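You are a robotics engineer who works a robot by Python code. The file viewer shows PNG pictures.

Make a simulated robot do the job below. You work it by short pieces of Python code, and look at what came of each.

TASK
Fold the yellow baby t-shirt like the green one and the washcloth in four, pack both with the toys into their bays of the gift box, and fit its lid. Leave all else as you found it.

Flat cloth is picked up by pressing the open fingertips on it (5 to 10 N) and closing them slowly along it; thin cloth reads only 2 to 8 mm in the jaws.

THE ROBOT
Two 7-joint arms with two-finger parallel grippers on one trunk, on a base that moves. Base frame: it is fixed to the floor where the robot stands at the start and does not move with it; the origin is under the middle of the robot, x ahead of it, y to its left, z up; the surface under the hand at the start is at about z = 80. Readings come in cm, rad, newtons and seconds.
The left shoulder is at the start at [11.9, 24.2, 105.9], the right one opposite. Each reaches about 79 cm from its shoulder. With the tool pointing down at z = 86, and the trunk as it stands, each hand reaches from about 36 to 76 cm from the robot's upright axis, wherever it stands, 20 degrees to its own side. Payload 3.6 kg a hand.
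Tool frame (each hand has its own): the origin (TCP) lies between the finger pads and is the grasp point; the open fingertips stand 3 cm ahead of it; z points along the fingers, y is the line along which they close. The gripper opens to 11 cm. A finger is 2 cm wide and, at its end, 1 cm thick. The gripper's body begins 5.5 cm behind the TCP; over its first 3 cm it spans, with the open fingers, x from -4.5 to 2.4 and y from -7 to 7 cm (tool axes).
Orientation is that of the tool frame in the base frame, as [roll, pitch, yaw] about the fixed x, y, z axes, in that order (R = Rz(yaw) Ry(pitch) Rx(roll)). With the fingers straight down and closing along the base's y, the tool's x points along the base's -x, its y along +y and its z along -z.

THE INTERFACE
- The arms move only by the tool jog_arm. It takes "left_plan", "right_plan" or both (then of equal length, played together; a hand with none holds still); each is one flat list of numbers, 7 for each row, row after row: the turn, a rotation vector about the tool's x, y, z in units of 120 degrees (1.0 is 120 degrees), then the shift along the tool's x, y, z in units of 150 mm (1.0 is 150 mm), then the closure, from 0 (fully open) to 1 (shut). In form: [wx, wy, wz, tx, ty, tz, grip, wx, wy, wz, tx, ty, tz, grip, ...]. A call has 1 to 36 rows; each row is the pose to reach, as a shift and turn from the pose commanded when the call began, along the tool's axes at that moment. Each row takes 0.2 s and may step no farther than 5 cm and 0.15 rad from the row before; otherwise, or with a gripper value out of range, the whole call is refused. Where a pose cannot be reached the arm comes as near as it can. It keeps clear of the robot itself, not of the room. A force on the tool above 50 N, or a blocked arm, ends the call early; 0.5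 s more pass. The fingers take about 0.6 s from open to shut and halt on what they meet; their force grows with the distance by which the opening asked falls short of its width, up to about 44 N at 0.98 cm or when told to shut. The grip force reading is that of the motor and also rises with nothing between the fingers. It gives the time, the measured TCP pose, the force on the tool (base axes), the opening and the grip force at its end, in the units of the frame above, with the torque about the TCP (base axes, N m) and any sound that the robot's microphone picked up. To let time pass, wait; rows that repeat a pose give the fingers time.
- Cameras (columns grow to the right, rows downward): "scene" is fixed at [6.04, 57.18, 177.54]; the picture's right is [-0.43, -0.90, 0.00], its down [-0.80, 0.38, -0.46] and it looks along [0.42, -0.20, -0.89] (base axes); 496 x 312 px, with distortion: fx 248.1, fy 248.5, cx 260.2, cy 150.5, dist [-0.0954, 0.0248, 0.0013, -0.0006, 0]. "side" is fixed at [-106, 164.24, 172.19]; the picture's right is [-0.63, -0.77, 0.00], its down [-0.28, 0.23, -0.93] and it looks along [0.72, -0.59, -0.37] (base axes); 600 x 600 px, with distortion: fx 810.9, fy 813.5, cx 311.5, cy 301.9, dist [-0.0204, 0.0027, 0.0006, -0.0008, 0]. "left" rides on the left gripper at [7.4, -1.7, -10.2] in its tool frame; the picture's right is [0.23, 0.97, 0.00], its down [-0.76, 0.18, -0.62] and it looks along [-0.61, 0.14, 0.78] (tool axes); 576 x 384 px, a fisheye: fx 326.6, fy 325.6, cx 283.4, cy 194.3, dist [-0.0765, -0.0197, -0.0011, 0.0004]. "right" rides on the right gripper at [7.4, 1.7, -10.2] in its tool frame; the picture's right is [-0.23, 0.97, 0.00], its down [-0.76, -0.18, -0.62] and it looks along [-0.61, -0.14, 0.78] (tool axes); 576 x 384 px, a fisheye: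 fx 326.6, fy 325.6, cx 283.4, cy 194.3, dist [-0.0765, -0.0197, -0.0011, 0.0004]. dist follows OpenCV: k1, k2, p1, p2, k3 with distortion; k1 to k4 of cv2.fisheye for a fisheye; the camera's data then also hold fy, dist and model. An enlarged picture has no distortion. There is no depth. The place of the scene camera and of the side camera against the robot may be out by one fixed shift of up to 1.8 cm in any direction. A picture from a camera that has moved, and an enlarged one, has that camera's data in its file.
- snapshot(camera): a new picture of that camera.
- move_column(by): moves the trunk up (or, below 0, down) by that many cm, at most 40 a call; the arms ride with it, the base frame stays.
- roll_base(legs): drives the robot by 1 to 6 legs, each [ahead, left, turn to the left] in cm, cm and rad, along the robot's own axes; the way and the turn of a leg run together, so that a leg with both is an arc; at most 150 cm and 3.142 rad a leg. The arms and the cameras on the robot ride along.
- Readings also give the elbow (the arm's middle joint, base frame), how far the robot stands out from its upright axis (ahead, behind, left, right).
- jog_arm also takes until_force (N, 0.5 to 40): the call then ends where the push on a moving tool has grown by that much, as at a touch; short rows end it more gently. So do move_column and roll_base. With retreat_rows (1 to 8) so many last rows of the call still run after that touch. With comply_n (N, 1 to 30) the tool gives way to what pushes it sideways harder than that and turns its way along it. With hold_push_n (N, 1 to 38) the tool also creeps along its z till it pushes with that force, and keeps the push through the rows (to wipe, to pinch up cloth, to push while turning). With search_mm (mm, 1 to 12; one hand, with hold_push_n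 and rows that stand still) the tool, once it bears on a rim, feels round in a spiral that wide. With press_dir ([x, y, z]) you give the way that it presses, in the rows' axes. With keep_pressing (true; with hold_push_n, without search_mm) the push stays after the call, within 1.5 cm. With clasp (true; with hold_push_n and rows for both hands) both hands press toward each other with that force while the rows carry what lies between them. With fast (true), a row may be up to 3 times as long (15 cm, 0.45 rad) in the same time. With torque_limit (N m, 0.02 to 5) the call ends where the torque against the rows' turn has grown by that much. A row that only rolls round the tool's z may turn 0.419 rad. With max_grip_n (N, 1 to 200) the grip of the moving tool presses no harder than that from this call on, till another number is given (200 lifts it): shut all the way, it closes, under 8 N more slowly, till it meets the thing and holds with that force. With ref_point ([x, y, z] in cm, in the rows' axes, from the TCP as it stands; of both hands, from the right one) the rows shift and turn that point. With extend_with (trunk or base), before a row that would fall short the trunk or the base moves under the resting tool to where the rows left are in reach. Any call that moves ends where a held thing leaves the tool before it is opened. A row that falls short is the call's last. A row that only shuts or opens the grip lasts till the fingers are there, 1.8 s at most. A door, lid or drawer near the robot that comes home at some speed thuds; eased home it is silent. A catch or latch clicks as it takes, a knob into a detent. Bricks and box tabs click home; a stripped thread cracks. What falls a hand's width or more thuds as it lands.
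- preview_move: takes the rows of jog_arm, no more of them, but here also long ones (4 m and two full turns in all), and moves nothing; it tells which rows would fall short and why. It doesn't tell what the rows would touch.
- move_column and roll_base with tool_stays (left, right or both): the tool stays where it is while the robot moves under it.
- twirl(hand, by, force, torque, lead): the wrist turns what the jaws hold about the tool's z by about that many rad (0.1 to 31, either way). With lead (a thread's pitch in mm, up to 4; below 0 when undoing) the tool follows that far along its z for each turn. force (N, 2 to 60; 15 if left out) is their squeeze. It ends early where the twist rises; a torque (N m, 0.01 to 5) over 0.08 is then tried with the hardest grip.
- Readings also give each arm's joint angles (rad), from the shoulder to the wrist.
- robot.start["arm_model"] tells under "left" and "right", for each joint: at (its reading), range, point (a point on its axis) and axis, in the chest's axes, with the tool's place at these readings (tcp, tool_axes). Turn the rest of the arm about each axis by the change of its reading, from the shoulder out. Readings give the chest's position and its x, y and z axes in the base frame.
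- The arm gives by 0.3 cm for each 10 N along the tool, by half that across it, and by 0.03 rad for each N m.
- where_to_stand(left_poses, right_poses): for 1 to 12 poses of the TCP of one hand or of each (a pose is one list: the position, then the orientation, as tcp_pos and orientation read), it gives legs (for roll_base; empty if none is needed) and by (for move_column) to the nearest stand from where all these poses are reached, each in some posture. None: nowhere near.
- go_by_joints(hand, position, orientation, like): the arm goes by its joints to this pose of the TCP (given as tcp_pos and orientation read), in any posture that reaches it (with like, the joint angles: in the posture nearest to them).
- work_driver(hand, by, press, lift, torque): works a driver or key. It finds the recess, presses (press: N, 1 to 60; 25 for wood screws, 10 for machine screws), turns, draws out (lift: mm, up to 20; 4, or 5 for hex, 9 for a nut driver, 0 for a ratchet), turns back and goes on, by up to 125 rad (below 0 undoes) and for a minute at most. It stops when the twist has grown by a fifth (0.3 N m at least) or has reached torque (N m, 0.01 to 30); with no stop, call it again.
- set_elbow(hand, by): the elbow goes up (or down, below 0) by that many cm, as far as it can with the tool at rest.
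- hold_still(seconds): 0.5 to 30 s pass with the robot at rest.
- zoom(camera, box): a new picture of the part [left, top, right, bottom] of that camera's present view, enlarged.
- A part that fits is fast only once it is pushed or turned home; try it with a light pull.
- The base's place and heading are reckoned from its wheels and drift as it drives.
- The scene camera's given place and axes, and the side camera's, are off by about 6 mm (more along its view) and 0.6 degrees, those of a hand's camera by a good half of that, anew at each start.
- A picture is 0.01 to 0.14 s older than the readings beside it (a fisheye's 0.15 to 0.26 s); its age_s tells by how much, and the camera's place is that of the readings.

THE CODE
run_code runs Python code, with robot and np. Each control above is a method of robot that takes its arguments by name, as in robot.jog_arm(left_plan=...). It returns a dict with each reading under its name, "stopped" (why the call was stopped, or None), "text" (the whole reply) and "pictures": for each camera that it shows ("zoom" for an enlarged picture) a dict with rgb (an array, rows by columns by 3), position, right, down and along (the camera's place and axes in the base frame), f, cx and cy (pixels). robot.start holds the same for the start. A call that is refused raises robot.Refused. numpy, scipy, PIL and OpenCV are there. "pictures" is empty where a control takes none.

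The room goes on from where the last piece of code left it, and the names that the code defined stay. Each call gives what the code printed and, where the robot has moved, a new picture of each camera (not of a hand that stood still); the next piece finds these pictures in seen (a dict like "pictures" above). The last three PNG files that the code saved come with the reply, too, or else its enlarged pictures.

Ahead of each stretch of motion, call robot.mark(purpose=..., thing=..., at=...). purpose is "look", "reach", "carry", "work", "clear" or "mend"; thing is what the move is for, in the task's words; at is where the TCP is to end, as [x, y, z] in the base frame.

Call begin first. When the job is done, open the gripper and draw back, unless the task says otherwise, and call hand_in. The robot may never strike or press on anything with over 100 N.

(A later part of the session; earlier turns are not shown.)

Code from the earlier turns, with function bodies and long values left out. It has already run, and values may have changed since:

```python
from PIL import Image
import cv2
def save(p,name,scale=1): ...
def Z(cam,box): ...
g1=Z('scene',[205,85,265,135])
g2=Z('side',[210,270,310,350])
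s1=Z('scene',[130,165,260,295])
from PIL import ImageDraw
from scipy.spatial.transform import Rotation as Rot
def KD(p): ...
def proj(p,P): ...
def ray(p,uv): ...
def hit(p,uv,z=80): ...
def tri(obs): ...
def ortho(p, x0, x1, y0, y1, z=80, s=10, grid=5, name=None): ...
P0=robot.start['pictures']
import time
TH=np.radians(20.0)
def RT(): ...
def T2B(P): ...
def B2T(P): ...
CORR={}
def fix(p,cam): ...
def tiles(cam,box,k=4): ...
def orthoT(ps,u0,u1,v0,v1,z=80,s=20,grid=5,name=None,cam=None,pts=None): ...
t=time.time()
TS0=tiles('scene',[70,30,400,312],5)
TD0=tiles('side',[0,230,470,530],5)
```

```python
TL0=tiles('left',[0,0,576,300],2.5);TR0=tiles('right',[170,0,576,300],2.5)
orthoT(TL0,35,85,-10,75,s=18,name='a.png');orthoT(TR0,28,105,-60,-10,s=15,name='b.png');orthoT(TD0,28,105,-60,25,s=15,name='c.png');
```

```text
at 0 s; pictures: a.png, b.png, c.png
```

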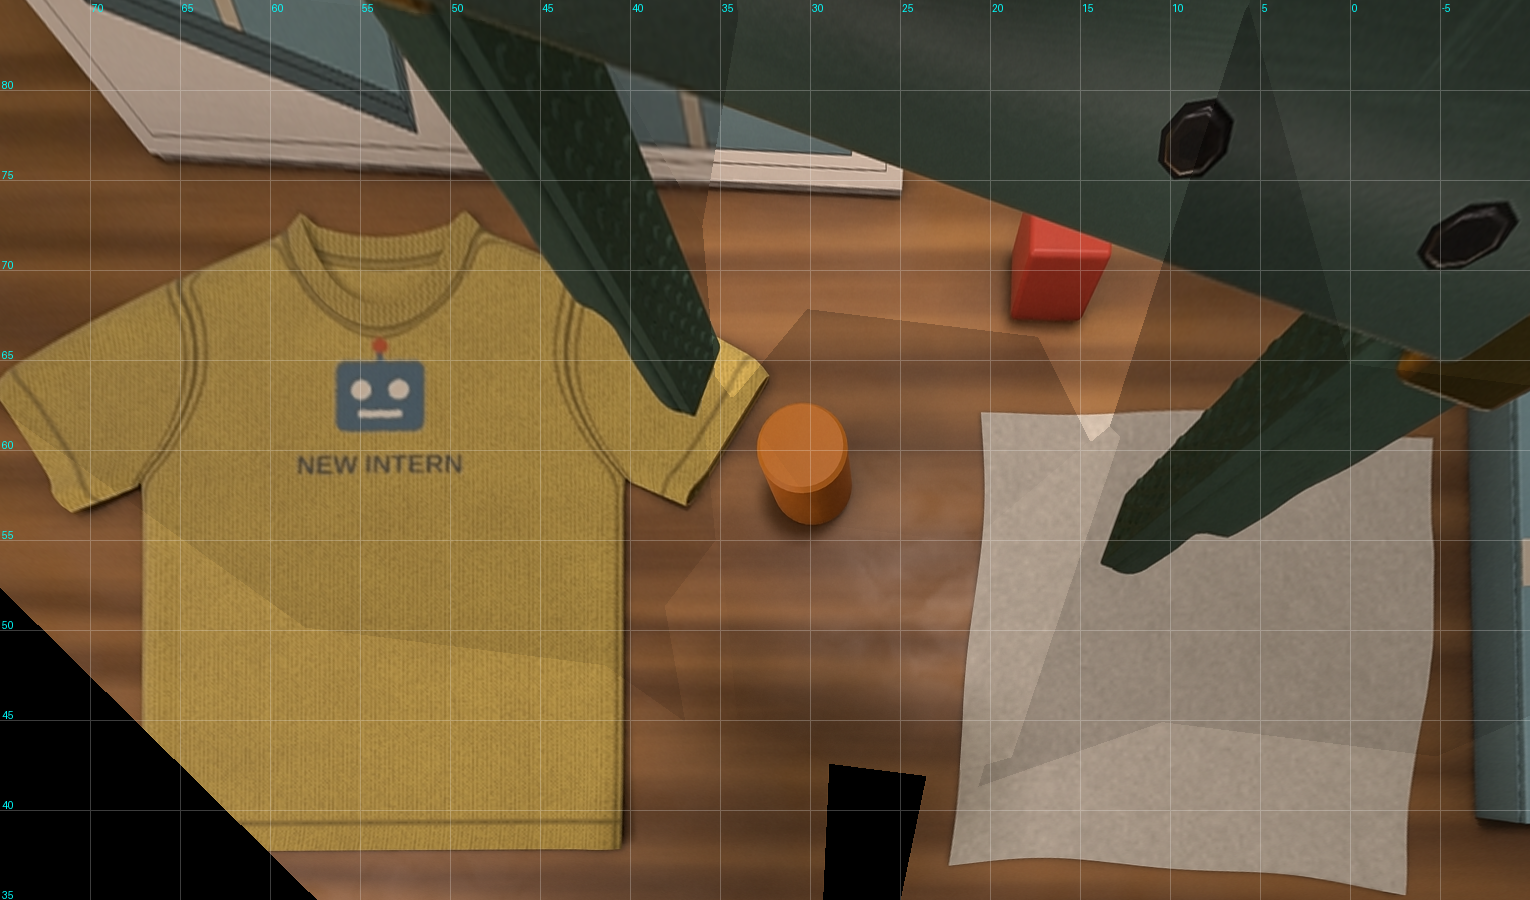

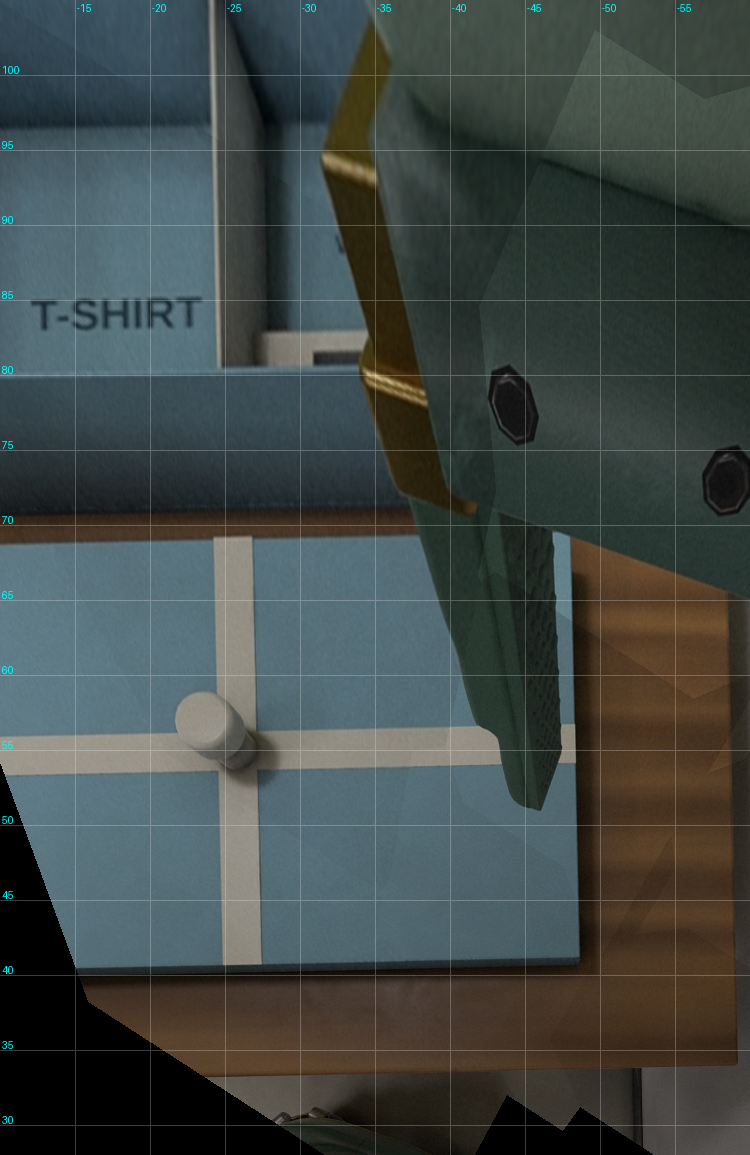

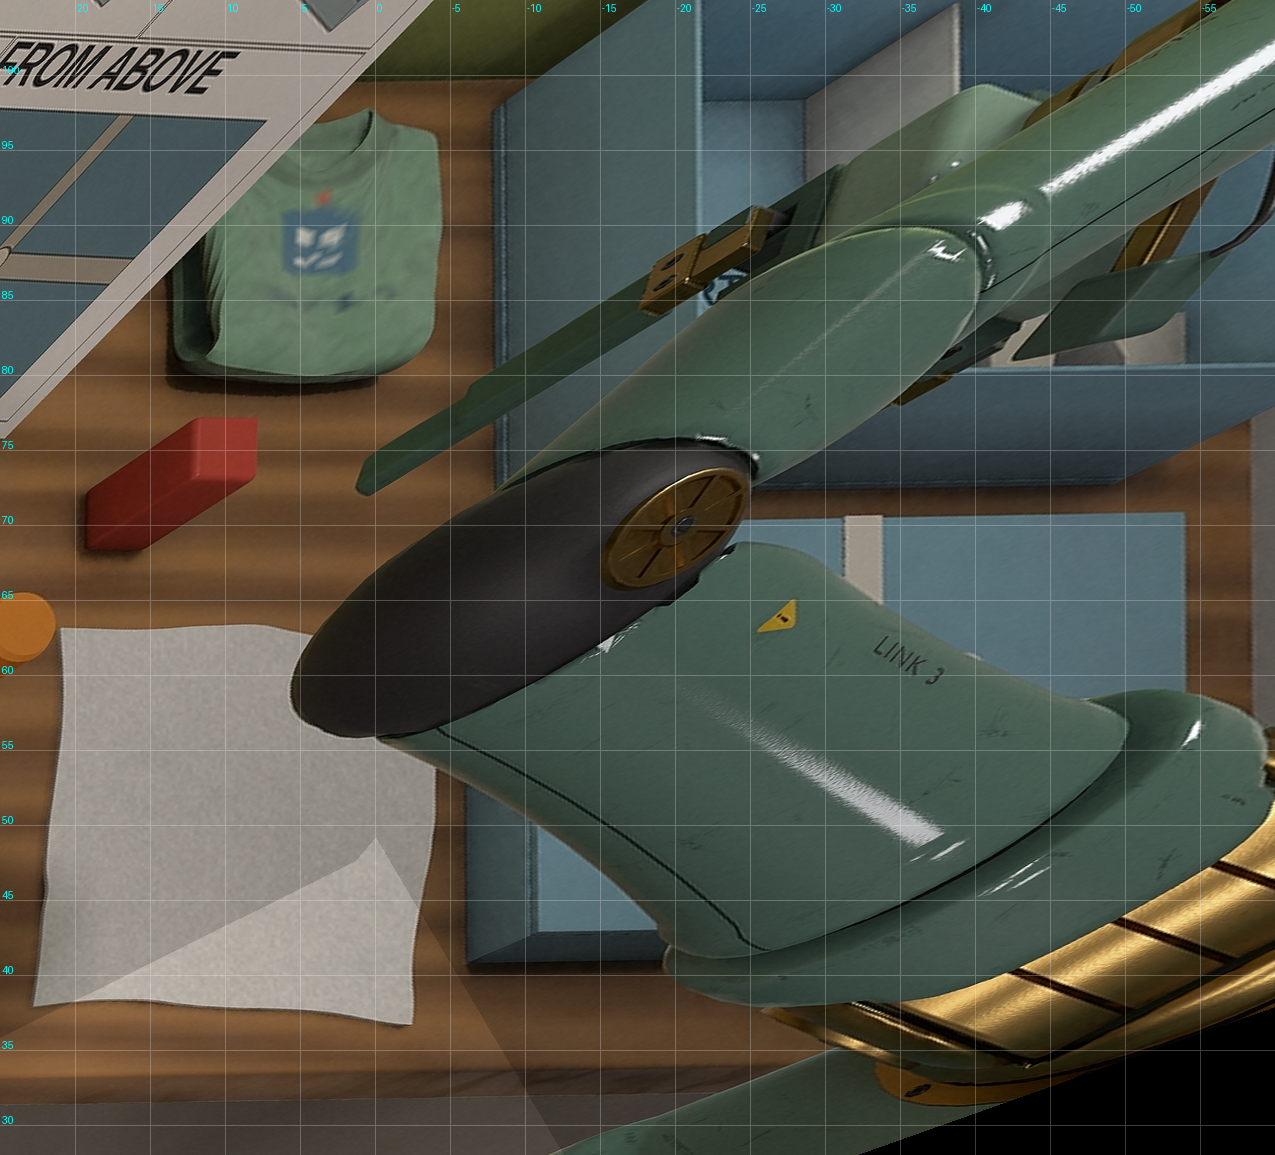

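```python
from scipy.optimize import least_squares
def o2(px,u1,v1,s,z=80): return T2B([u1-px[1]/s,v1-px[0]/s,z])
VW={'sA':('scene',85,92,18),'sC':('scene',105,25,15),'dA':('side',85,92,18),'dC':('side',105,25,15),'l':('left',85,75,18),'r':('right',105,-10,15)}
F={'dot':dict(sA=(654,347),dA=(680,326),l=(380,345)),
'eye':dict(sA=(636,392),dA=(661,371),l=(361,390)),
'colL':dict(sA=(570,212),dA=(591,194),l=(301,213)),
'colR':dict(sA=(737,211),dA=(759,190),l=(465,211)),
'apR':dict(sA=(900,483),dA=(924,462),l=(626,480)),
'apL':dict(sA=(414,488),dA=(433,470),l=(142,486)),
'cardR':dict(sA=(1174,197),dA=(1212,166),l=(901,191)),
'wNL':dict(sA=(1223,864),dA=(1245,848),l=(949,865)),
'wFL':dict(dA=(1279,394),l=(981,412)),
'wNR':dict(sC=(382,1041),dC=(412,1024),l=(1406,894)),
'wFR':dict(sC=(404,669),l=(1432,438)),
'lidNR':dict(sC=(1081,965),r=(579,957)),
'lidNL':dict(sC=(458,973),dC=(538,931)),
'lidFR':dict(sC=(1075,568),dC=(1185,512)),
'ribF':dict(sC=(749,570),dC=(845,516),r=(213,537)),
'ribN':dict(sC=(755,970),r=(223,965)),
'tabNR':dict(sC=(1199,1071),r=(737,1064)),
'knob':dict(sC=(798,758),r=(202,717)),
'txt':dict(sC=(693,311),r=(201,298)),
'gdot':dict(sC=(258,245),dC=(324,197)),
'divF':dict(sC=(802,98),dC=(957,3)),
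'sqFL':dict(sC=(833,391),r=(313,352)),
'cyl':dict(dA=(1230,391),l=(802,447)),
'cubeFL':dict(sC=(81,486),dC=(196,419)),
'cubeNL':dict(dC=(196,479),l=(1030,252)),
}
cams=['scene','side','left','right'];names=list(F)
OBS=[]
for i,n in enumerate(names):
    for k,px in F[n].items():
        c,u1,v1,s=VW[k];o=np.array(P0[c]['position']);d=o2(px,u1,v1,s)-o
        OBS.append((i,cams.index(c),o,d/np.linalg.norm(d)))
X0=[]
for i,n in enumerate(names):
    A=np.zeros((3,3));b=np.zeros(3)
    for j,c,o,d in OBS:
        if j==i: M=np.eye(3)-np.outer(d,d);A+=M;b+=M@o
    X0.append(np.linalg.solve(A,b))
def res(x):
    sh=x[:3];C=x[3:27].reshape(4,6);zt=x[27];X=x[28:].reshape(-1,3);r=[]
    for i,c,o,d in OBS:
        oo=o+C[c,:3]+(sh if c<2 else 0);dd=Rot.from_rotvec(C[c,3:]).apply(d)
        r+=list(np.cross(X[i]-oo,dd)/0.07)
    r+=list(sh/1.0)
    for c in range(4): r+=list(C[c,:3]/(0.45 if c<2 else 0.3))+list(C[c,3:]/(0.007 if c<2 else 0.005))
    for n,h in (('wNL',.15),('wFL',.15),('wNR',.15),('wFR',.15),('tabNR',0),('txt',.3)): r.append((X[names.index(n),2]-zt-h)/0.1)
    l=[X[names.index(n),2] for n in('lidNR','lidNL','lidFR','ribF','ribN')];r+=list((np.array(l)-np.mean(l))/0.05)
    return np.array(r)
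sol=least_squares(res,np.r_[np.zeros(27),80,np.ravel(X0)])
x=sol.x;print('cost',sol.cost,'shift',x[:3],'zt',x[27]);C=x[3:27].reshape(4,6)
for c in range(4): print(cams[c],C[c,:3],np.degrees(C[c,3:]))
for n,p in zip(names,x[28:].reshape(-1,3)): print(n,B2T(p))
CORR['scene']=(C[0,:3]+x[:3],C[0,3:]);CORR['side']=(C[1,:3]+x[:3],C[1,3:])
```

```text
cost 12.469587291016575 shift [ 0.15 -0.06  0.73] zt 79.84697026404588
scene [ 0.21  0.15 -0.07] [-0.85 -0.12 -0.01]
side [-0.18 -0.17  0.22] [-0.06  0.4  -0.05]
left [ 0.11 -0.05 -0.1 ] [ 0.38 -0.09  0.28]
right [-0.13  0.05  0.03] [ 0.05 -0.05 -0.38]
dot [65.95 54.17 80.06]
eye [63.45 55.2  80.07]
colL [73.52 58.87 79.87]
colR [73.64 49.58 79.89]
apR [58.5  40.42 79.96]
apL [58.12 67.61 79.94]
cardR [74.41 25.15 80.24]
wNL [37.18 22.31 79.96]
wFL [62.3  20.68 79.95]
wNR [35.81 -2.68 80.07]
wFR [60.92 -4.18 79.99]
lidNR [ 40.68 -48.5   82.13]
lidNL [40.11 -6.58 82.13]
lidFR [ 67.09 -48.    82.14]
ribF [ 66.85 -26.01  82.14]
ribN [ 40.31 -26.48  82.14]
tabNR [ 33.89 -59.09  79.83]
knob [ 53.72 -27.32  84.56]
txt [ 85.13 -23.7   80.17]
gdot [88.6   6.45 81.36]
divF [ 96.61 -27.77  84.18]
sqFL [ 78.99 -32.01  81.7 ]
cyl [58.25 30.02 83.62]
cubeFL [71.33 19.04 83.67]
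cubeNL [67.48 19.09 83.76]
at 0 s; pictures: none, as the robot has not moved
```

```python
TH=np.radians(20.75);ZT=79.85
b1=Z('side',[330,330,600,600]);b2=Z('scene',[270,150,470,312])
save(b1,'a.png',1.5);save(b2,'b.png',2)
def Rdown(yaw,tilt=0,side=0):
    # yaw (deg) in table axes; 0: tool x toward robot, y to the left. tilt: fingers lean toward -x(tool)
    R=Rot.from_euler('z',TH+np.radians(yaw))*Rot.from_matrix(np.diag([-1.,1,-1]))
    return R*Rot.from_euler('y',-np.radians(tilt))*Rot.from_euler('x',np.radians(side))
def pose(P,R): return list(map(float,np.r_[T2B(P),R.as_euler('xyz')]))
print(Rdown(0,20).as_matrix())
for nm,L,Rr in [('shirt',[pose([70,64,83],Rdown(0)),pose([39,64,83],Rdown(0)),pose([55,64,120],Rdown(0))],[pose([70,44,83],Rdown(0)),pose([39,44,83],Rdown(0)),pose([55,44,120],Rdown(0))]),
  ('box',[pose([84,-17,84],Rdown(0))],[pose([87,-37,84],Rdown(0))])]:
    r=robot.where_to_stand(left_poses=L,right_poses=Rr);print(nm,r['text'])
orthoT(TS0,28,105,-62,90,z=ZT,s=10,name='c.png',cam='scene');
```

```text
[[-0.88 -0.35  0.32]
 [-0.33  0.94  0.12]
 [-0.34  0.   -0.94]]
shirt legs: None
by: None
box legs: None
by: None
at 0 s; pictures: scene, side, a.png, b.png, c.png
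```

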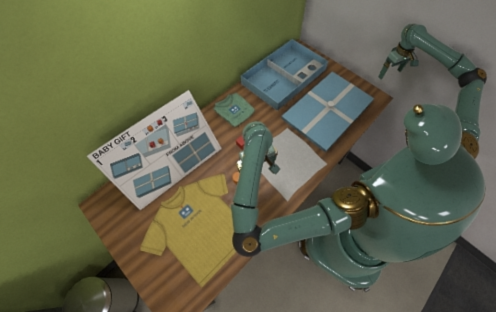

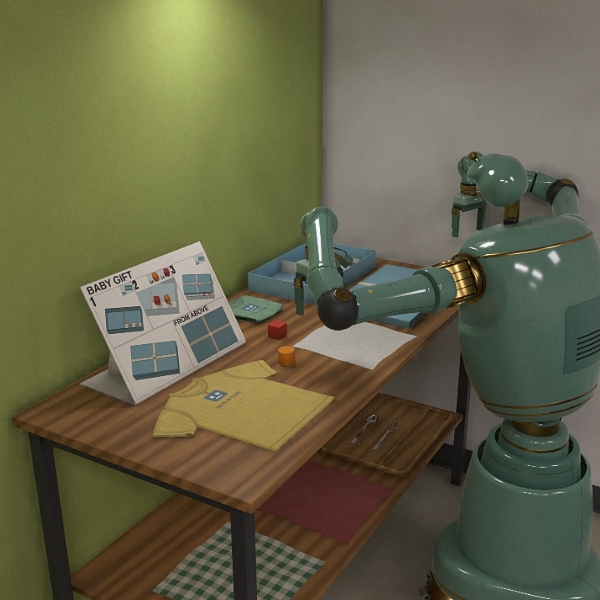

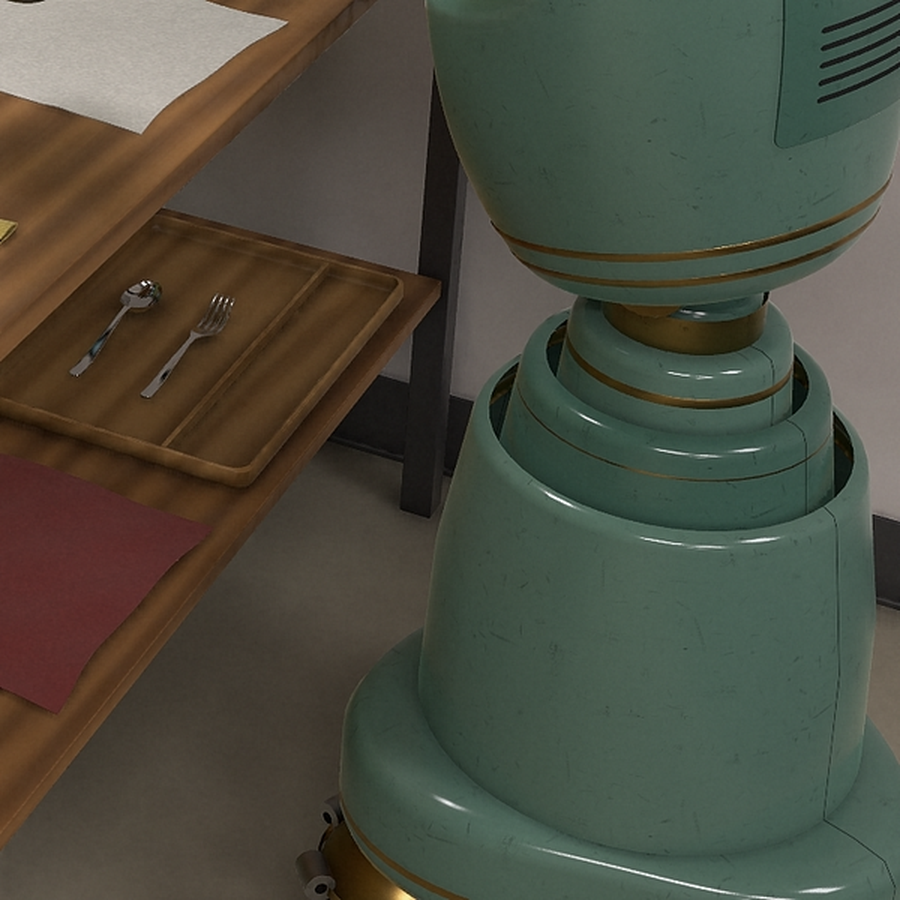

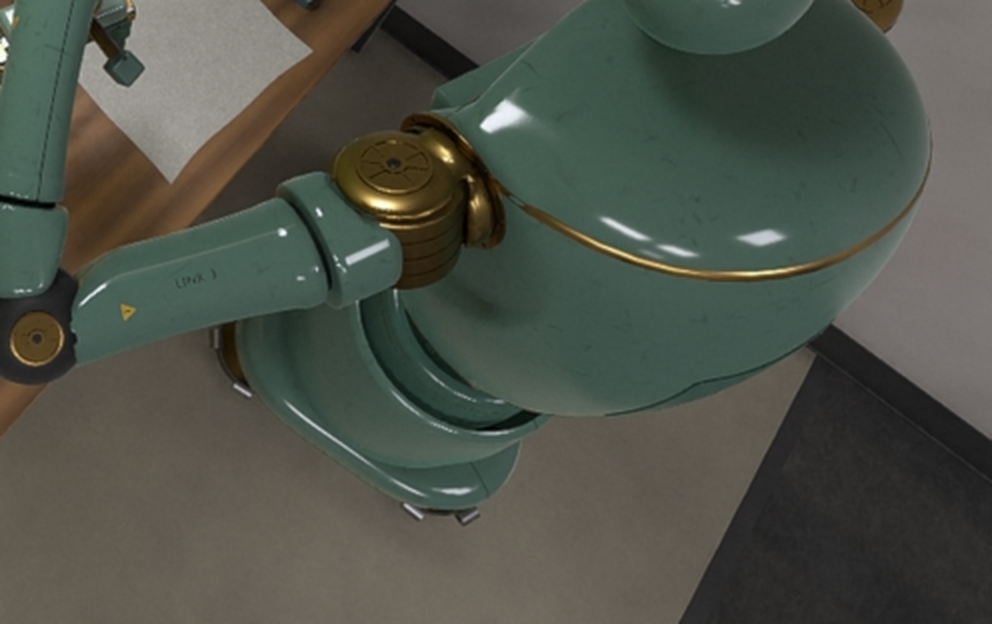

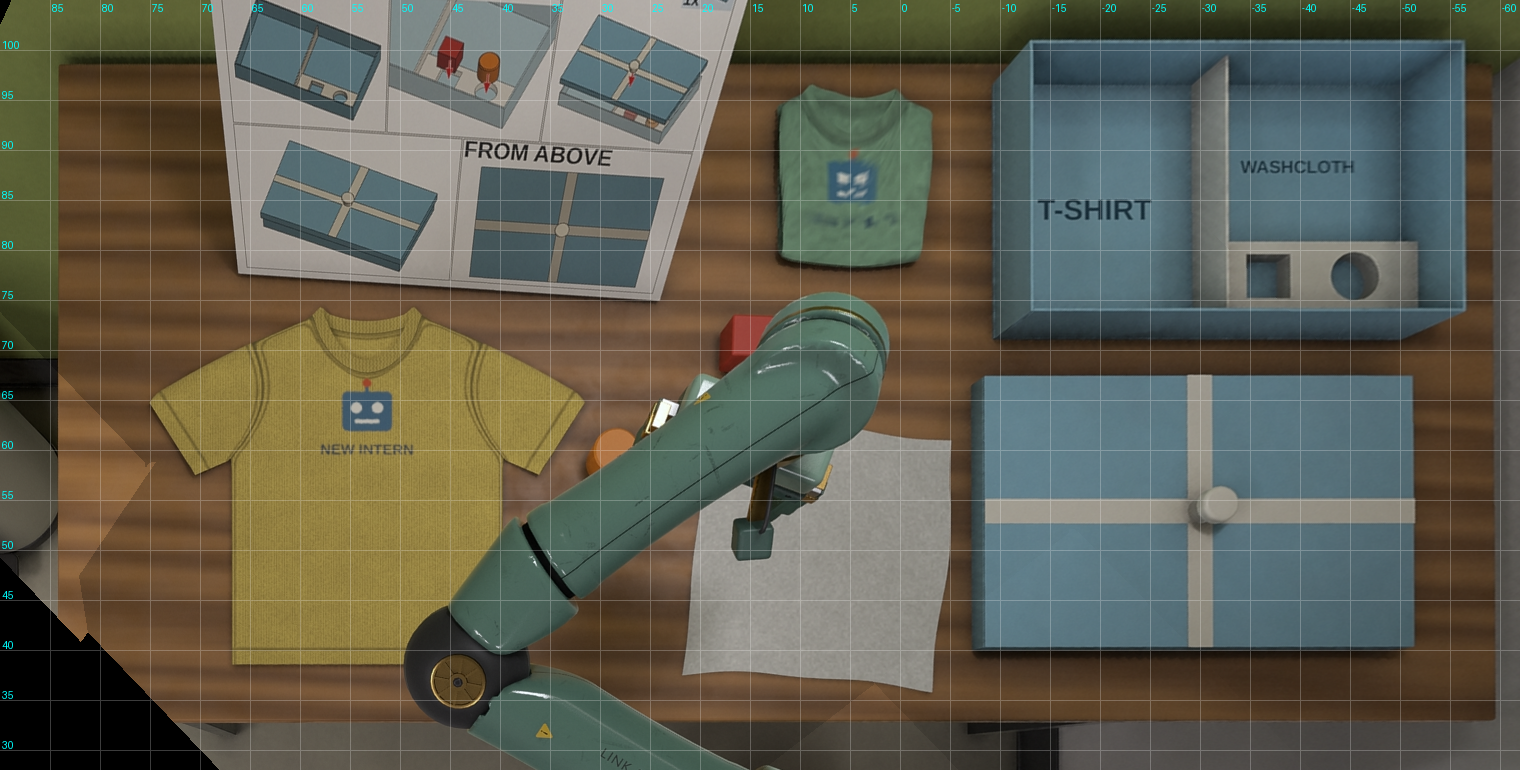

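```python
AM=robot.start['arm_model']
ST={k:v for k,v in robot.start.items() if k not in('pictures','arm_model','text')}
def upd(r):
    for k,v in r.items():
        if k not in('pictures','text'): ST[k]=v
    return r
def fkc(h,q):
    m=AM[h];R=np.eye(3);t=np.zeros(3);pts=[];axs=[]
    for i in range(7):
        a=np.array(m['axis'][i]);a=a/np.linalg.norm(a);p=np.array(m['point'][i])
        pts.append(R@p+t);axs.append(R@a)
        Ri=Rot.from_rotvec(a*(q[i]-m['at'][i])).as_matrix()
        t=R@(p-Ri@p)+t;R=R@Ri
    return R@np.array(m['tcp'])+t,R@np.array(m['tool_axes']).T,np.array(pts),np.array(axs)
def chest(): return np.array(ST['chest position']),np.array(ST['chest axes']).T
c,Rc=chest()
for h in('left','right'):
    p,R,pts,axs=fkc(h,ST[h+'_joint angles']);print(h,c+Rc@p,Rot.from_matrix(Rc@R).as_euler('xyz'));print(pts@Rc.T+c)
def cur(h): return np.array(ST[h+'_tcp_pos'],float),Rot.from_euler('xyz',ST[h+'_orientation'])
def row(p0,R0,p,R,op):
    return list(np.r_[(R0.inv()*R).as_rotvec()/np.radians(120),R0.inv().apply(p-p0)/15,np.clip(1-op/11,0,1)])
def prev_virtual(stand,L=None,Rr=None):
    # preview poses (table coords, yaw, tilt, side) as if the robot stood at stand=(u,v) facing the table
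    bx,by,bh=ST['robot x, y, heading'];Rz=Rot.from_euler('z',bh-TH);kw={}
    for h,W in(('left',L),('right',Rr)):
        if W is None: continue
        p0,R0=cur(h);rows=[]
        for P,R in W:
            rows+=row(p0,R0,Rz.apply(T2B(np.array(P)-[stand[0],stand[1],0]))+[bx,by,0],Rz*R,4)
        kw[h+'_plan']=[float(a) for a in rows]
    return robot.preview_move(**kw)
r=prev_virtual((0,55),[([62,72,90],Rdown(0)),([62,72,83],Rdown(0)),([60,74,105],Rdown(0)),([60,74,127],Rdown(0)),([60,46,98],Rdown(0)),([60,60,84],Rdown(0,0,30))],
 [([41,66,90],Rdown(0)),([41,66,83],Rdown(0)),([39,74,98],Rdown(0)),([39,74,119],Rdown(0)),([39,46,90],Rdown(0)),([39,52,84],Rdown(0,0,30))])
print(r['text']);print(r.keys())
```

```text
left [39.81 41.37 98.05] [-3.13 -0.01  3.14]
[[ 11.94  17.37 105.86]
 [ 11.94  24.18 105.86]
 [ 12.65  33.5  105.45]
 [ 16.99  55.1  105.7 ]
 [ 25.37  52.41 109.67]
 [ 39.91  41.55 117.05]
 [ 39.88  41.5  111.56]]
right [ 56.38 -35.25  99.12] [-3.14  0.   -3.13]
[[ 11.94 -17.36 105.86]
 [ 11.94 -24.17 105.86]
 [ 17.   -31.85 107.56]
 [ 31.17 -48.12 112.06]
 [ 40.23 -45.65 114.35]
 [ 56.35 -35.18 118.13]
 [ 56.35 -35.2  112.63]]
left hand would fall short: row 4, 5 (row 4: joint 5 at its end (1 is at the shoulder); short by 15.6 cm and 0.017 rad; another posture of the arm reaches the last pose; with extend_with the robot looks for a place from which the rows are in reach)
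right hand would fall short: row 4, 5 (row 4: joint 2, 5 at its end (1 is at the shoulder); short by 11.6 cm and 0.0 rad; another posture of the arm reaches the last pose; with extend_with the robot looks for a place from which the rows are in reach)
dict_keys(['stopped', 'text', 'left hand would fall short', 'right hand would fall short', 'pictures'])
at 0 s; pictures: scene, side
```

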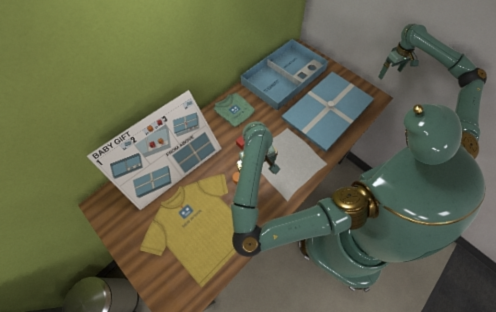

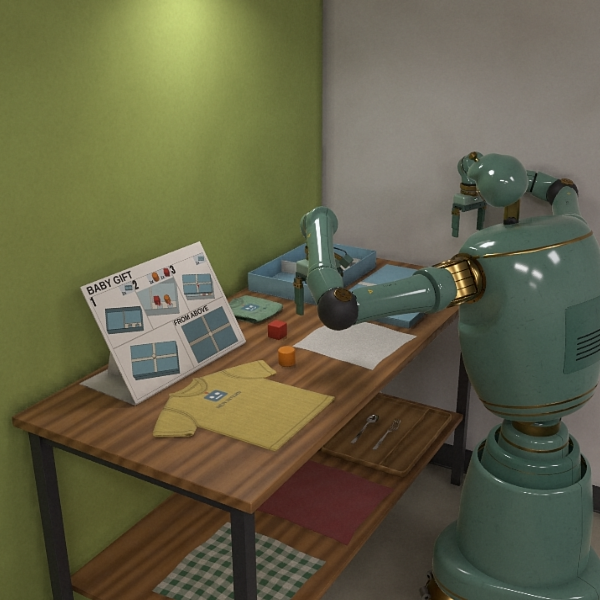

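```python
sc=fix(P0['scene'],'scene');sd=fix(P0['side'],'side');b1c=fix(b1,'side');b2c=fix(b2,'scene')
print('wall base',B2T(hit(b2c,np.array([[395,30],[440,80],[810,345],[990,480]])/2,0)))
print('wall base side',B2T(hit(b1c,np.array([[335,440],[400,462],[880,605]])/1.5,0)))
print('leg foot',B2T(hit(b1c,np.array([[402,510],[430,518]])/1.5,0)))
for z in(30,35,40,45,50): print(z,'shelf',B2T(hit(b1c,np.array([[440,287],[5,815]])/1.5,z)))
print('card top',B2T(tri([(sc,(188.5,90.5)),(sd,(200.5,241.5))])[0]),B2T(tri([(sc,(86.5,153.5)),(sd,(80,286.5))])[0]))
print('base wheels',hit(b2c,np.array([[215,340],[245,393],[412,513],[470,517]])/2,5))
print('bin',B2T(hit(sc,[[110,280],[138,295],[70,295]],30)))
t=time.time();r=prev_virtual((0,55),[([62,72,90],Rdown(0))]);print(time.time()-t,r['text'])
```

```text
wall base [[ 33.16 -64.78   0.  ]
 [ 18.99 -61.37   0.  ]
 [-62.81 -63.8    0.  ]
 [-95.71 -63.74   0.  ]]
wall base side [[ 50.83 -63.45   0.  ]
 [ 42.67 -62.96   0.  ]
 [-10.74 -63.18   0.  ]]
leg foot [[ 39.07 -54.1    0.  ]
 [ 35.84 -54.21   0.  ]]
30 shelf [[ 36.34 -52.34  30.  ]
 [ 37.21  42.69  30.  ]]
35 shelf [[ 33.64 -43.84  35.  ]
 [ 34.48  47.87  35.  ]]
40 shelf [[ 30.94 -35.34  40.  ]
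 [ 31.74  53.04  40.  ]]
45 shelf [[ 28.23 -26.85  45.  ]
 [ 29.01  58.22  45.  ]]
50 shelf [[ 25.53 -18.35  50.  ]
 [ 26.28  63.4   50.  ]]
card top [ 89.63  23.29 106.19] [ 93.43  64.59 106.01]
base wheels [[ 13.56  22.33   5.  ]
 [  3.36  21.9    5.  ]
 [-25.22   5.64   5.  ]
 [-30.    -3.02   5.  ]]
bin [[ 83.14 108.39  30.  ]
 [ 66.04 101.33  30.  ]
 [ 92.3  128.57  30.  ]]
0.1107180118560791 every row is in reach
at 0 s; pictures: scene, side
```

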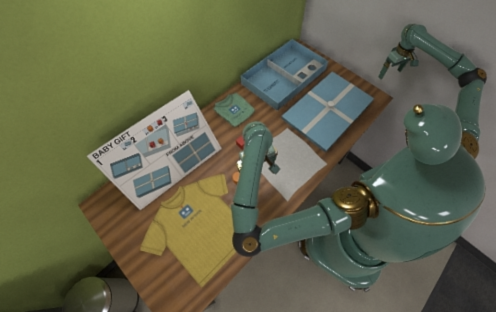

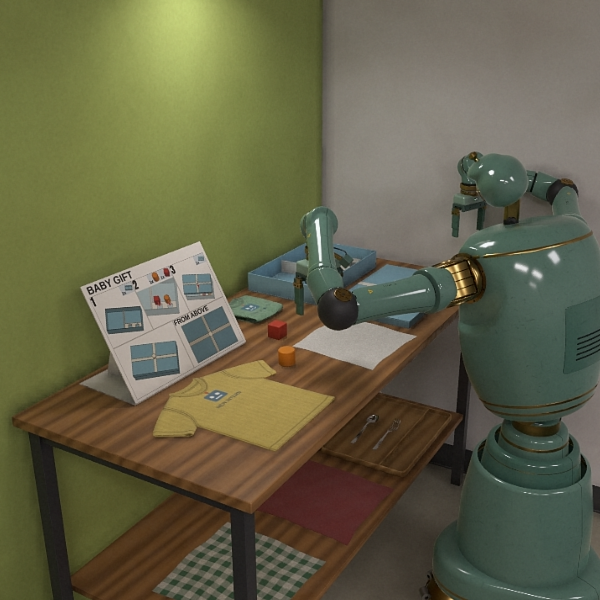

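```python
def short(r):
    return r['text'].replace('(1 is at the shoulder)','').replace('; with extend_with the robot looks for a place from which the rows are in reach','')
D=Rdown
for u0,v0 in[(0,50),(2,50),(4,50),(2,46),(4,46),(2,54),(4,54)]:
    L=[([70.8,60.7,92],D(0)),([70.8,60.7,83],D(0)),([69,66,98],D(0)),([68,76,113],D(0,0,20)),([68,60,98],D(0)),([68,46,84.5],D(0))]
    Rr=[([45,45,95],D(0)),([40.2,60.7,92],D(0)),([40.2,60.7,83],D(0)),([38.4,66,98],D(0,0,-10)),([37.4,76,113],D(0,0,-35)),([37.4,46,84.5],D(0,0,-10))]
    print(u0,v0,short(prev_virtual((u0,v0),L,Rr)))
```

```text
0 50 left hand would fall short: row 4, 5, 6 (row 4: the arm is stretched; short by 4.5 cm and 0.087 rad; the last pose is in reach with the trunk moved by -10.0 cm)
right hand would fall short: row 2, 3, 5 (row 2: the arm would meet the other arm; short by 6.0 cm and 0.0 rad; another posture of the arm reaches the last pose)
2 50 left hand would fall short: row 5, 6 (row 5: the arm would meet the other arm; short by 7.8 cm and 0.122 rad; the last pose is in reach with the trunk moved by -5.0 cm)
right hand would fall short: row 5, 6 (row 5: the arm would meet the other arm; short by 10.8 cm and 0.262 rad; another posture of the arm reaches the last pose)
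4 50 left hand would fall short: row 4, 5 (row 4: joint 5 at its end ; short by 0.4 cm and 0.0 rad; another posture of the arm reaches the last pose)
right hand would fall short: row 5, 6 (row 5: the arm would meet the other arm; short by 9.3 cm and 0.227 rad; another posture of the arm reaches the last pose)
2 46 left hand would fall short: row 4, 5 (row 4: joint 6 at its end ; short by 1.3 cm and 0.017 rad; another posture of the arm reaches the last pose)
right hand would fall short: row 5, 6 (row 5: the arm would meet the other arm; short by 12.9 cm and 0.314 rad; another posture of the arm reaches the last pose)
4 46 left hand would fall short: row 4, 5 (row 4: joint 5 at its end ; short by 1.5 cm and 0.035 rad; another posture of the arm reaches the last pose)
right hand would fall short: row 5, 6 (row 5: the arm would meet the other arm; short by 9.8 cm and 0.244 rad; the last pose is in reach with the trunk moved by 5.0 cm)
2 54 left hand would fall short: row 6 (row 6: the arm would meet the other arm; short by 16.3 cm and 0.0 rad; the last pose is in reach with the trunk moved by -10.0 cm)
right hand would fall short: row 6 (row 6: the arm would meet the other arm; short by 38.6 cm and 0.401 rad; another posture of the arm reaches the last pose)
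4 54 left hand would fall short: row 5, 6 (row 5: the arm would meet the other arm; short by 9.7 cm and 0.157 rad; the last pose is in reach with the trunk moved by -5.0 cm)
right hand would fall short: row 5 (row 5: the arm would meet the other arm; short by 5.0 cm and 0.122 rad; another posture of the arm reaches the last pose)
at 0 s; pictures: scene, side
```

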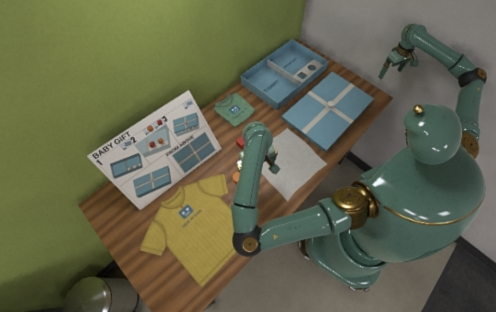

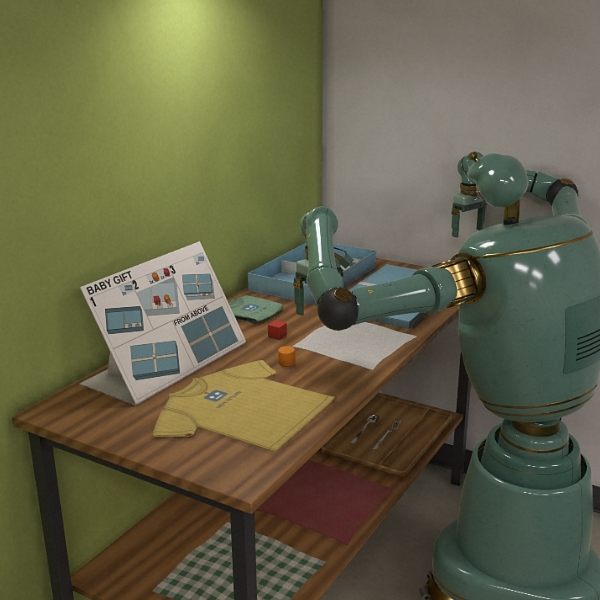

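```python
def tipP(P,R,d=3.0):
    # TCP (table coords) for a fingertip position P
    return np.array(P,float)-B2T(R.apply([0,0,d]))
def W(P,yaw=0,tilt=0,side=0):
    R=D(yaw,tilt,side);return (tipP(P,R),R)
def dirv(a): return np.array([np.cos(np.radians(a)),np.sin(np.radians(a)),0])
for ang in(0,30,45,60,90):
  for tl in(0,10,20):
    a=dirv(ang);n=dirv(ang+90);c0=np.array([53,0,ZT])
    def pair(s,z,hw=5.3):
        return W(c0+a*s+n*hw+[0,0,z],ang-90,tl) if False else None
    # left hand on the +n side when ang<45 ; camera outward
    L=[];Rr=[]
    for s,z,hw in[(-10,14,22),(-15,8,8),(-15,0,5.3),(0,11,5.3),(14,2,5.3)]:
        L.append(W(c0+a*s+n*hw+[0,0,z],ang-90,tl));Rr.append(W(c0+a*s-n*hw+[0,0,z],ang+90,tl))
    print(ang,tl,short(prev_virtual((0,0),L,Rr))[:330].replace('\n',' | '))
```

```text
0 0 every row is in reach
0 10 every row is in reach
0 20 every row is in reach
30 0 right hand would fall short: row 5 (row 5: the arm is stretched; short by 1.9 cm and 0.0 rad; the last pose is in reach with the trunk moved by -5.0 cm)
30 10 left hand would fall short: row 1, 2 (row 1: joint 4 at its end ; short by 8.6 cm and 0.332 rad; another posture of the arm reaches the last pose) | right hand would fall short: row 5 (row 5: the arm is stretched; short by 2.5 cm and 0.0 rad; the last pose is in reach with the trunk moved by -5.0 cm)
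30 20 left hand would fall short: row 1, 2, 3 (row 1: joint 4 at its end ; short by 11.7 cm and 0.471 rad; another posture of the arm reaches the last pose) | right hand would fall short: row 5 (row 5: the arm is stretched; short by 3.2 cm and 0.0 rad; the last pose is in reach with the trunk moved by -10.0 cm)
45 0 right hand would fall short: row 5 (row 5: joint 2 at its end ; short by 2.8 cm and 0.0 rad; the last pose is in reach with the trunk moved by -10.0 cm)
45 10 left hand would fall short: row 1, 2 (row 1: joint 4 at its end ; short by 16.9 cm and 0.401 rad; another posture of the arm reaches the last pose) | right hand would fall short: row 5 (row 5: joint 2 at its end ; short by 4.4 cm and 0.0 rad; the last pose is in reach with the trunk moved by -10.0 cm)
45 20 left hand would fall short: row 1, 2, 3 (row 1: joint 4 at its end ; short by 19.2 cm and 0.489 rad; another posture of the arm reaches the last pose) | right hand would fall short: row 5 (row 5: the arm is stretched; short by 6.2 cm and 0.0 rad; the last pose is in reach with the trunk moved by -15.0 cm)
60 0 right hand would fall short: row 5 (row 5: joint 2 at its end ; short by 3.2 cm and 0.0 rad; the last pose is in reach with the trunk moved by -10.0 cm)
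60 10 left hand would fall short: row 1, 2, 3 (row 1: joint 4 at its end ; short by 22.3 cm and 0.314 rad; another posture of the arm reaches the last pose) | right hand would fall short: row 5 (row 5: joint 2 at its end ; short by 5.8 cm and 0.0 rad; the last pose is in reach with the trunk moved by -15.0 cm)
60 20 left hand would fall short: row 1, 2 (row 1: joint 4 at its end ; short by 25.3 cm and 0.401 rad; another posture of the arm reaches the last pose) | right hand would fall short: row 1, 5 (row 1: joint 6 at its end ; short by 2.0 cm and 0.244 rad; no clear posture reaches the last pose from here; it does with the base 10.0 cm ahea
90 0 left hand would fall short: row 2 (row 2: the arm would meet the other arm; short by 9.1 cm and 0.0 rad; another posture of the arm reaches the last pose) | right hand would fall short: row 1, 2, 5 (row 1: the arm is stretched; short by 7.2 cm and 0.698 rad; the last pose is in reach with the trunk moved by -5.0 cm)
90 10 left hand would fall short: row 1 (row 1: the arm would meet the robot's body; short by 10.8 cm and 0.035 rad; another posture of the arm reaches the last pose) | right hand would fall short: row 1, 2, 5 (row 1: the arm is stretched; short by 11.2 cm and 1.082 rad; no clear posture reaches the last pose from here; it does with the
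90 20 left hand would fall short: row 1, 2, 3 (row 1: joint 4 at its end ; short by 31.9 cm and 0.227 rad; another posture of the arm reaches the last pose) | right hand would fall short: row 1, 2, 5 (row 1: the arm is stretched; short by 14.0 cm and 1.344 rad; no clear posture reaches the last pose from here; it does with the base 10.0
at 0 s; pictures: scene, side
```

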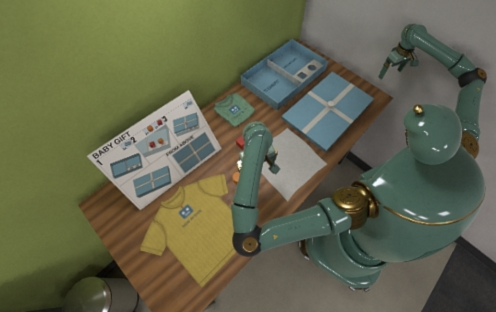

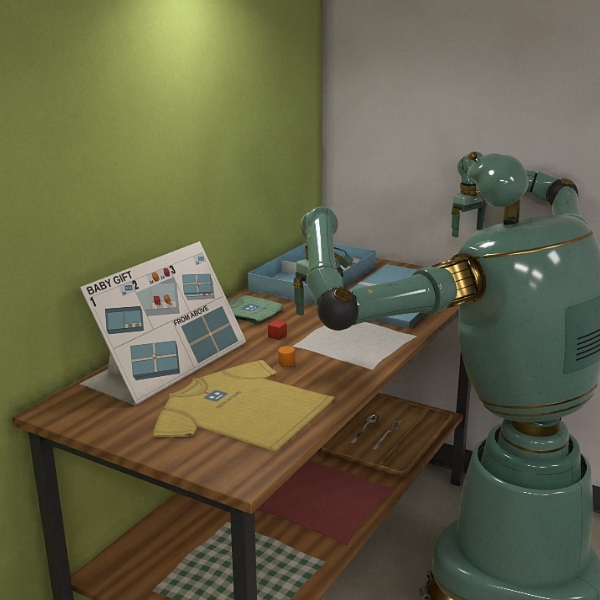

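```python
def prev_v(stand,L=None,Rr=None):
    # stand=(u,v,heading deg against the table normal)
    bx,by,bh=ST['robot x, y, heading'];Rz=Rot.from_euler('z',bh-TH-np.radians(stand[2]));kw={}
    for h,Wp in(('left',L),('right',Rr)):
        if Wp is None: continue
        p0,R0=cur(h);rows=[]
        for P,R in Wp:
            rows+=row(p0,R0,Rz.apply(T2B(np.array(P)-[stand[0],stand[1],0]))+[bx,by,0],Rz*R,4)
        kw[h+'_plan']=[float(a) for a in rows]
    return robot.preview_move(**kw)
def flip_keys(yl=0,uend=41,vc=55,sd=40):
    L=[];Rr=[];hl=15.3
    for (u,v,z,ph,s) in[(55.5,46.4,9,0,0),(55.5,46.4,0,0,0),(56,47,8,3,0),(58,49,17,25,10),(64,52,25,58,25),(71.5,vc,29,90,sd),(62,vc,21,90,sd*.7),(50,vc,9,90,sd*.3),(uend,vc,1.5,90,5)]:
        c=np.array([u,v,ZT+z]);a=dirv(ph)
        L.append(W(c+a*hl,ph+yl,0,s*(1 if yl==0 else -1)));Rr.append(W(c-a*hl,ph,0,s))
    return L,Rr
for st in[(0,46,0),(2,46,0),(2,50,0),(4,50,0),(0,50,-5),(2,52,-8)]:
  for yl in(0,-179):
    L,Rr=flip_keys(yl)
    L=[W([60,st[1]+25,ZT+14],yl/2)]+L;Rr=[W([46,st[1]-18,ZT+14],0)]+Rr
    print(st,yl,short(prev_v(st,L,Rr))[:400].replace('\n',' | '))
```

```text
(0, 46, 0) 0 left hand would fall short: row 2, 3, 4, 5, 6, 7, 8, 9, 10 (row 2: the arm is stretched; short by 4.9 cm and 0.0 rad; another posture of the arm reaches the last pose)
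(0, 46, 0) -179 left hand would fall short: row 2, 3, 4, 5 (row 2: the arm is stretched; short by 4.9 cm and 0.262 rad; another posture of the arm reaches the last pose)
(2, 46, 0) 0 left hand would fall short: row 2, 3, 4, 10 (row 2: the arm is stretched; short by 2.0 cm and 0.0 rad; another posture of the arm reaches the last pose)
(2, 46, 0) -179 left hand would fall short: row 2, 3, 4, 5 (row 2: the arm is stretched; short by 2.0 cm and 0.105 rad; another posture of the arm reaches the last pose)
(2, 50, 0) 0 left hand would fall short: row 2, 3, 4, 5, 9, 10 (row 2: the arm is stretched; short by 4.4 cm and 0.0 rad; another posture of the arm reaches the last pose)
(2, 50, 0) -179 left hand would fall short: row 2, 3, 4, 5 (row 2: the arm is stretched; short by 4.4 cm and 0.209 rad; another posture of the arm reaches the last pose)
(4, 50, 0) 0 left hand would fall short: row 2, 3, 4, 9, 10 (row 2: the arm is stretched; short by 1.7 cm and 0.0 rad; the last pose is in reach with the trunk moved by 5.0 cm)
(4, 50, 0) -179 left hand would fall short: row 2, 3, 4, 10 (row 2: joint 2 at its end ; short by 1.7 cm and 0.087 rad; the last pose is in reach with the trunk moved by 5.0 cm)
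(0, 50, -5) 0 left hand would fall short: row 2, 3, 4, 5, 9, 10 (row 2: the arm is stretched; short by 3.7 cm and 0.0 rad; another posture of the arm reaches the last pose)
(0, 50, -5) -179 left hand would fall short: row 2, 3, 4, 5 (row 2: the arm is stretched; short by 3.7 cm and 0.175 rad; another posture of the arm reaches the last pose)
(2, 52, -8) 0 left hand would fall short: row 2, 9, 10 (row 2: the arm is stretched; short by 0.3 cm and 0.0 rad; the last pose is in reach with the trunk moved by 5.0 cm)
(2, 52, -8) -179 left hand would fall short: row 10 (row 10: joint 4 at its end ; short by 3.5 cm and 0.035 rad; the last pose is in reach with the trunk moved by 5.0 cm)
at 0 s; pictures: scene, side
```

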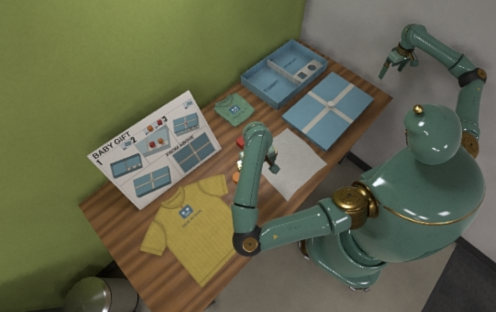

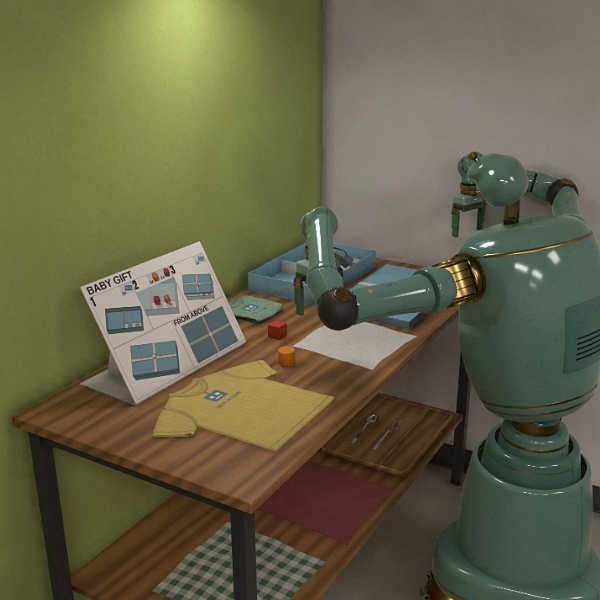

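```python
def shiftk(K,du,dv): return [(P-np.array([du,dv,0]),R) for P,R in K]
for st in[(5,44,0),(6,44,0),(6,46,0),(7,46,0),(7,48,0),(8,48,0),(8,50,0)]:
  for yl in(0,-179):
    L,Rr=flip_keys(yl,uend=40,vc=55,sd=40)
    s2=(-4,54);du,dv=s2[0]-st[0],s2[1]-st[1]
    L=[W([60,st[1]+25,ZT+14],yl/2)]+L[:6]+shiftk(L[5:],du,dv);Rr=[W([46,st[1]-18,ZT+14],0)]+Rr[:6]+shiftk(Rr[5:],du,dv)
    print(st,yl,short(prev_v(st,L,Rr))[:400].replace('\n',' | '))
```

```text
(5, 44, 0) 0 left hand would fall short: row 11 (row 11: joint 3, 7 at its end ; short by 6.1 cm and 0.07 rad; another posture of the arm reaches the last pose)
(5, 44, 0) -179 every row is in reach
(6, 44, 0) 0 left hand would fall short: row 11 (row 11: joint 3, 7 at its end ; short by 6.1 cm and 0.07 rad; another posture of the arm reaches the last pose)
(6, 44, 0) -179 every row is in reach
(6, 46, 0) 0 left hand would fall short: row 11 (row 11: joint 3, 7 at its end ; short by 6.1 cm and 0.07 rad; another posture of the arm reaches the last pose)
(6, 46, 0) -179 every row is in reach
(7, 46, 0) 0 left hand would fall short: row 11 (row 11: joint 3, 7 at its end ; short by 6.1 cm and 0.07 rad; another posture of the arm reaches the last pose) | right hand would fall short: row 3 (row 3: the arm would meet the robot's body; short by 5.3 cm and 0.0 rad; another posture of the arm reaches the last pose)
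(7, 46, 0) -179 right hand would fall short: row 3 (row 3: the arm would meet the robot's body; short by 5.3 cm and 0.0 rad; another posture of the arm reaches the last pose)
(7, 48, 0) 0 left hand would fall short: row 11 (row 11: joint 3, 7 at its end ; short by 6.1 cm and 0.07 rad; another posture of the arm reaches the last pose) | right hand would fall short: row 3, 4 (row 3: the arm would meet the robot's body; short by 6.2 cm and 0.0 rad; another posture of the arm reaches the last pose)
(7, 48, 0) -179 right hand would fall short: row 3, 4 (row 3: the arm would meet the robot's body; short by 6.2 cm and 0.0 rad; another posture of the arm reaches the last pose)
(8, 48, 0) 0 left hand would fall short: row 11 (row 11: joint 3, 7 at its end ; short by 6.1 cm and 0.07 rad; another posture of the arm reaches the last pose) | right hand would fall short: row 2, 3, 4 (row 2: the arm would meet the robot's body; short by 0.8 cm and 0.0 rad; another posture of the arm reaches the last pose)
(8, 48, 0) -179 right hand would fall short: row 2, 3, 4 (row 2: the arm would meet the robot's body; short by 0.7 cm and 0.0 rad; another posture of the arm reaches the last pose)
(8, 50, 0) 0 left hand would fall short: row 11 (row 11: joint 3, 7 at its end ; short by 6.1 cm and 0.07 rad; another posture of the arm reaches the last pose) | right hand would fall short: row 2, 3, 4 (row 2: the arm would meet the robot's body; short by 0.4 cm and 0.0 rad; another posture of the arm reaches the last pose)
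(8, 50, 0) -179 right hand would fall short: row 2, 3, 4 (row 2: the arm would meet the robot's body; short by 0.5 cm and 0.0 rad; another posture of the arm reaches the last pose)
at 0 s; pictures: scene, side
```

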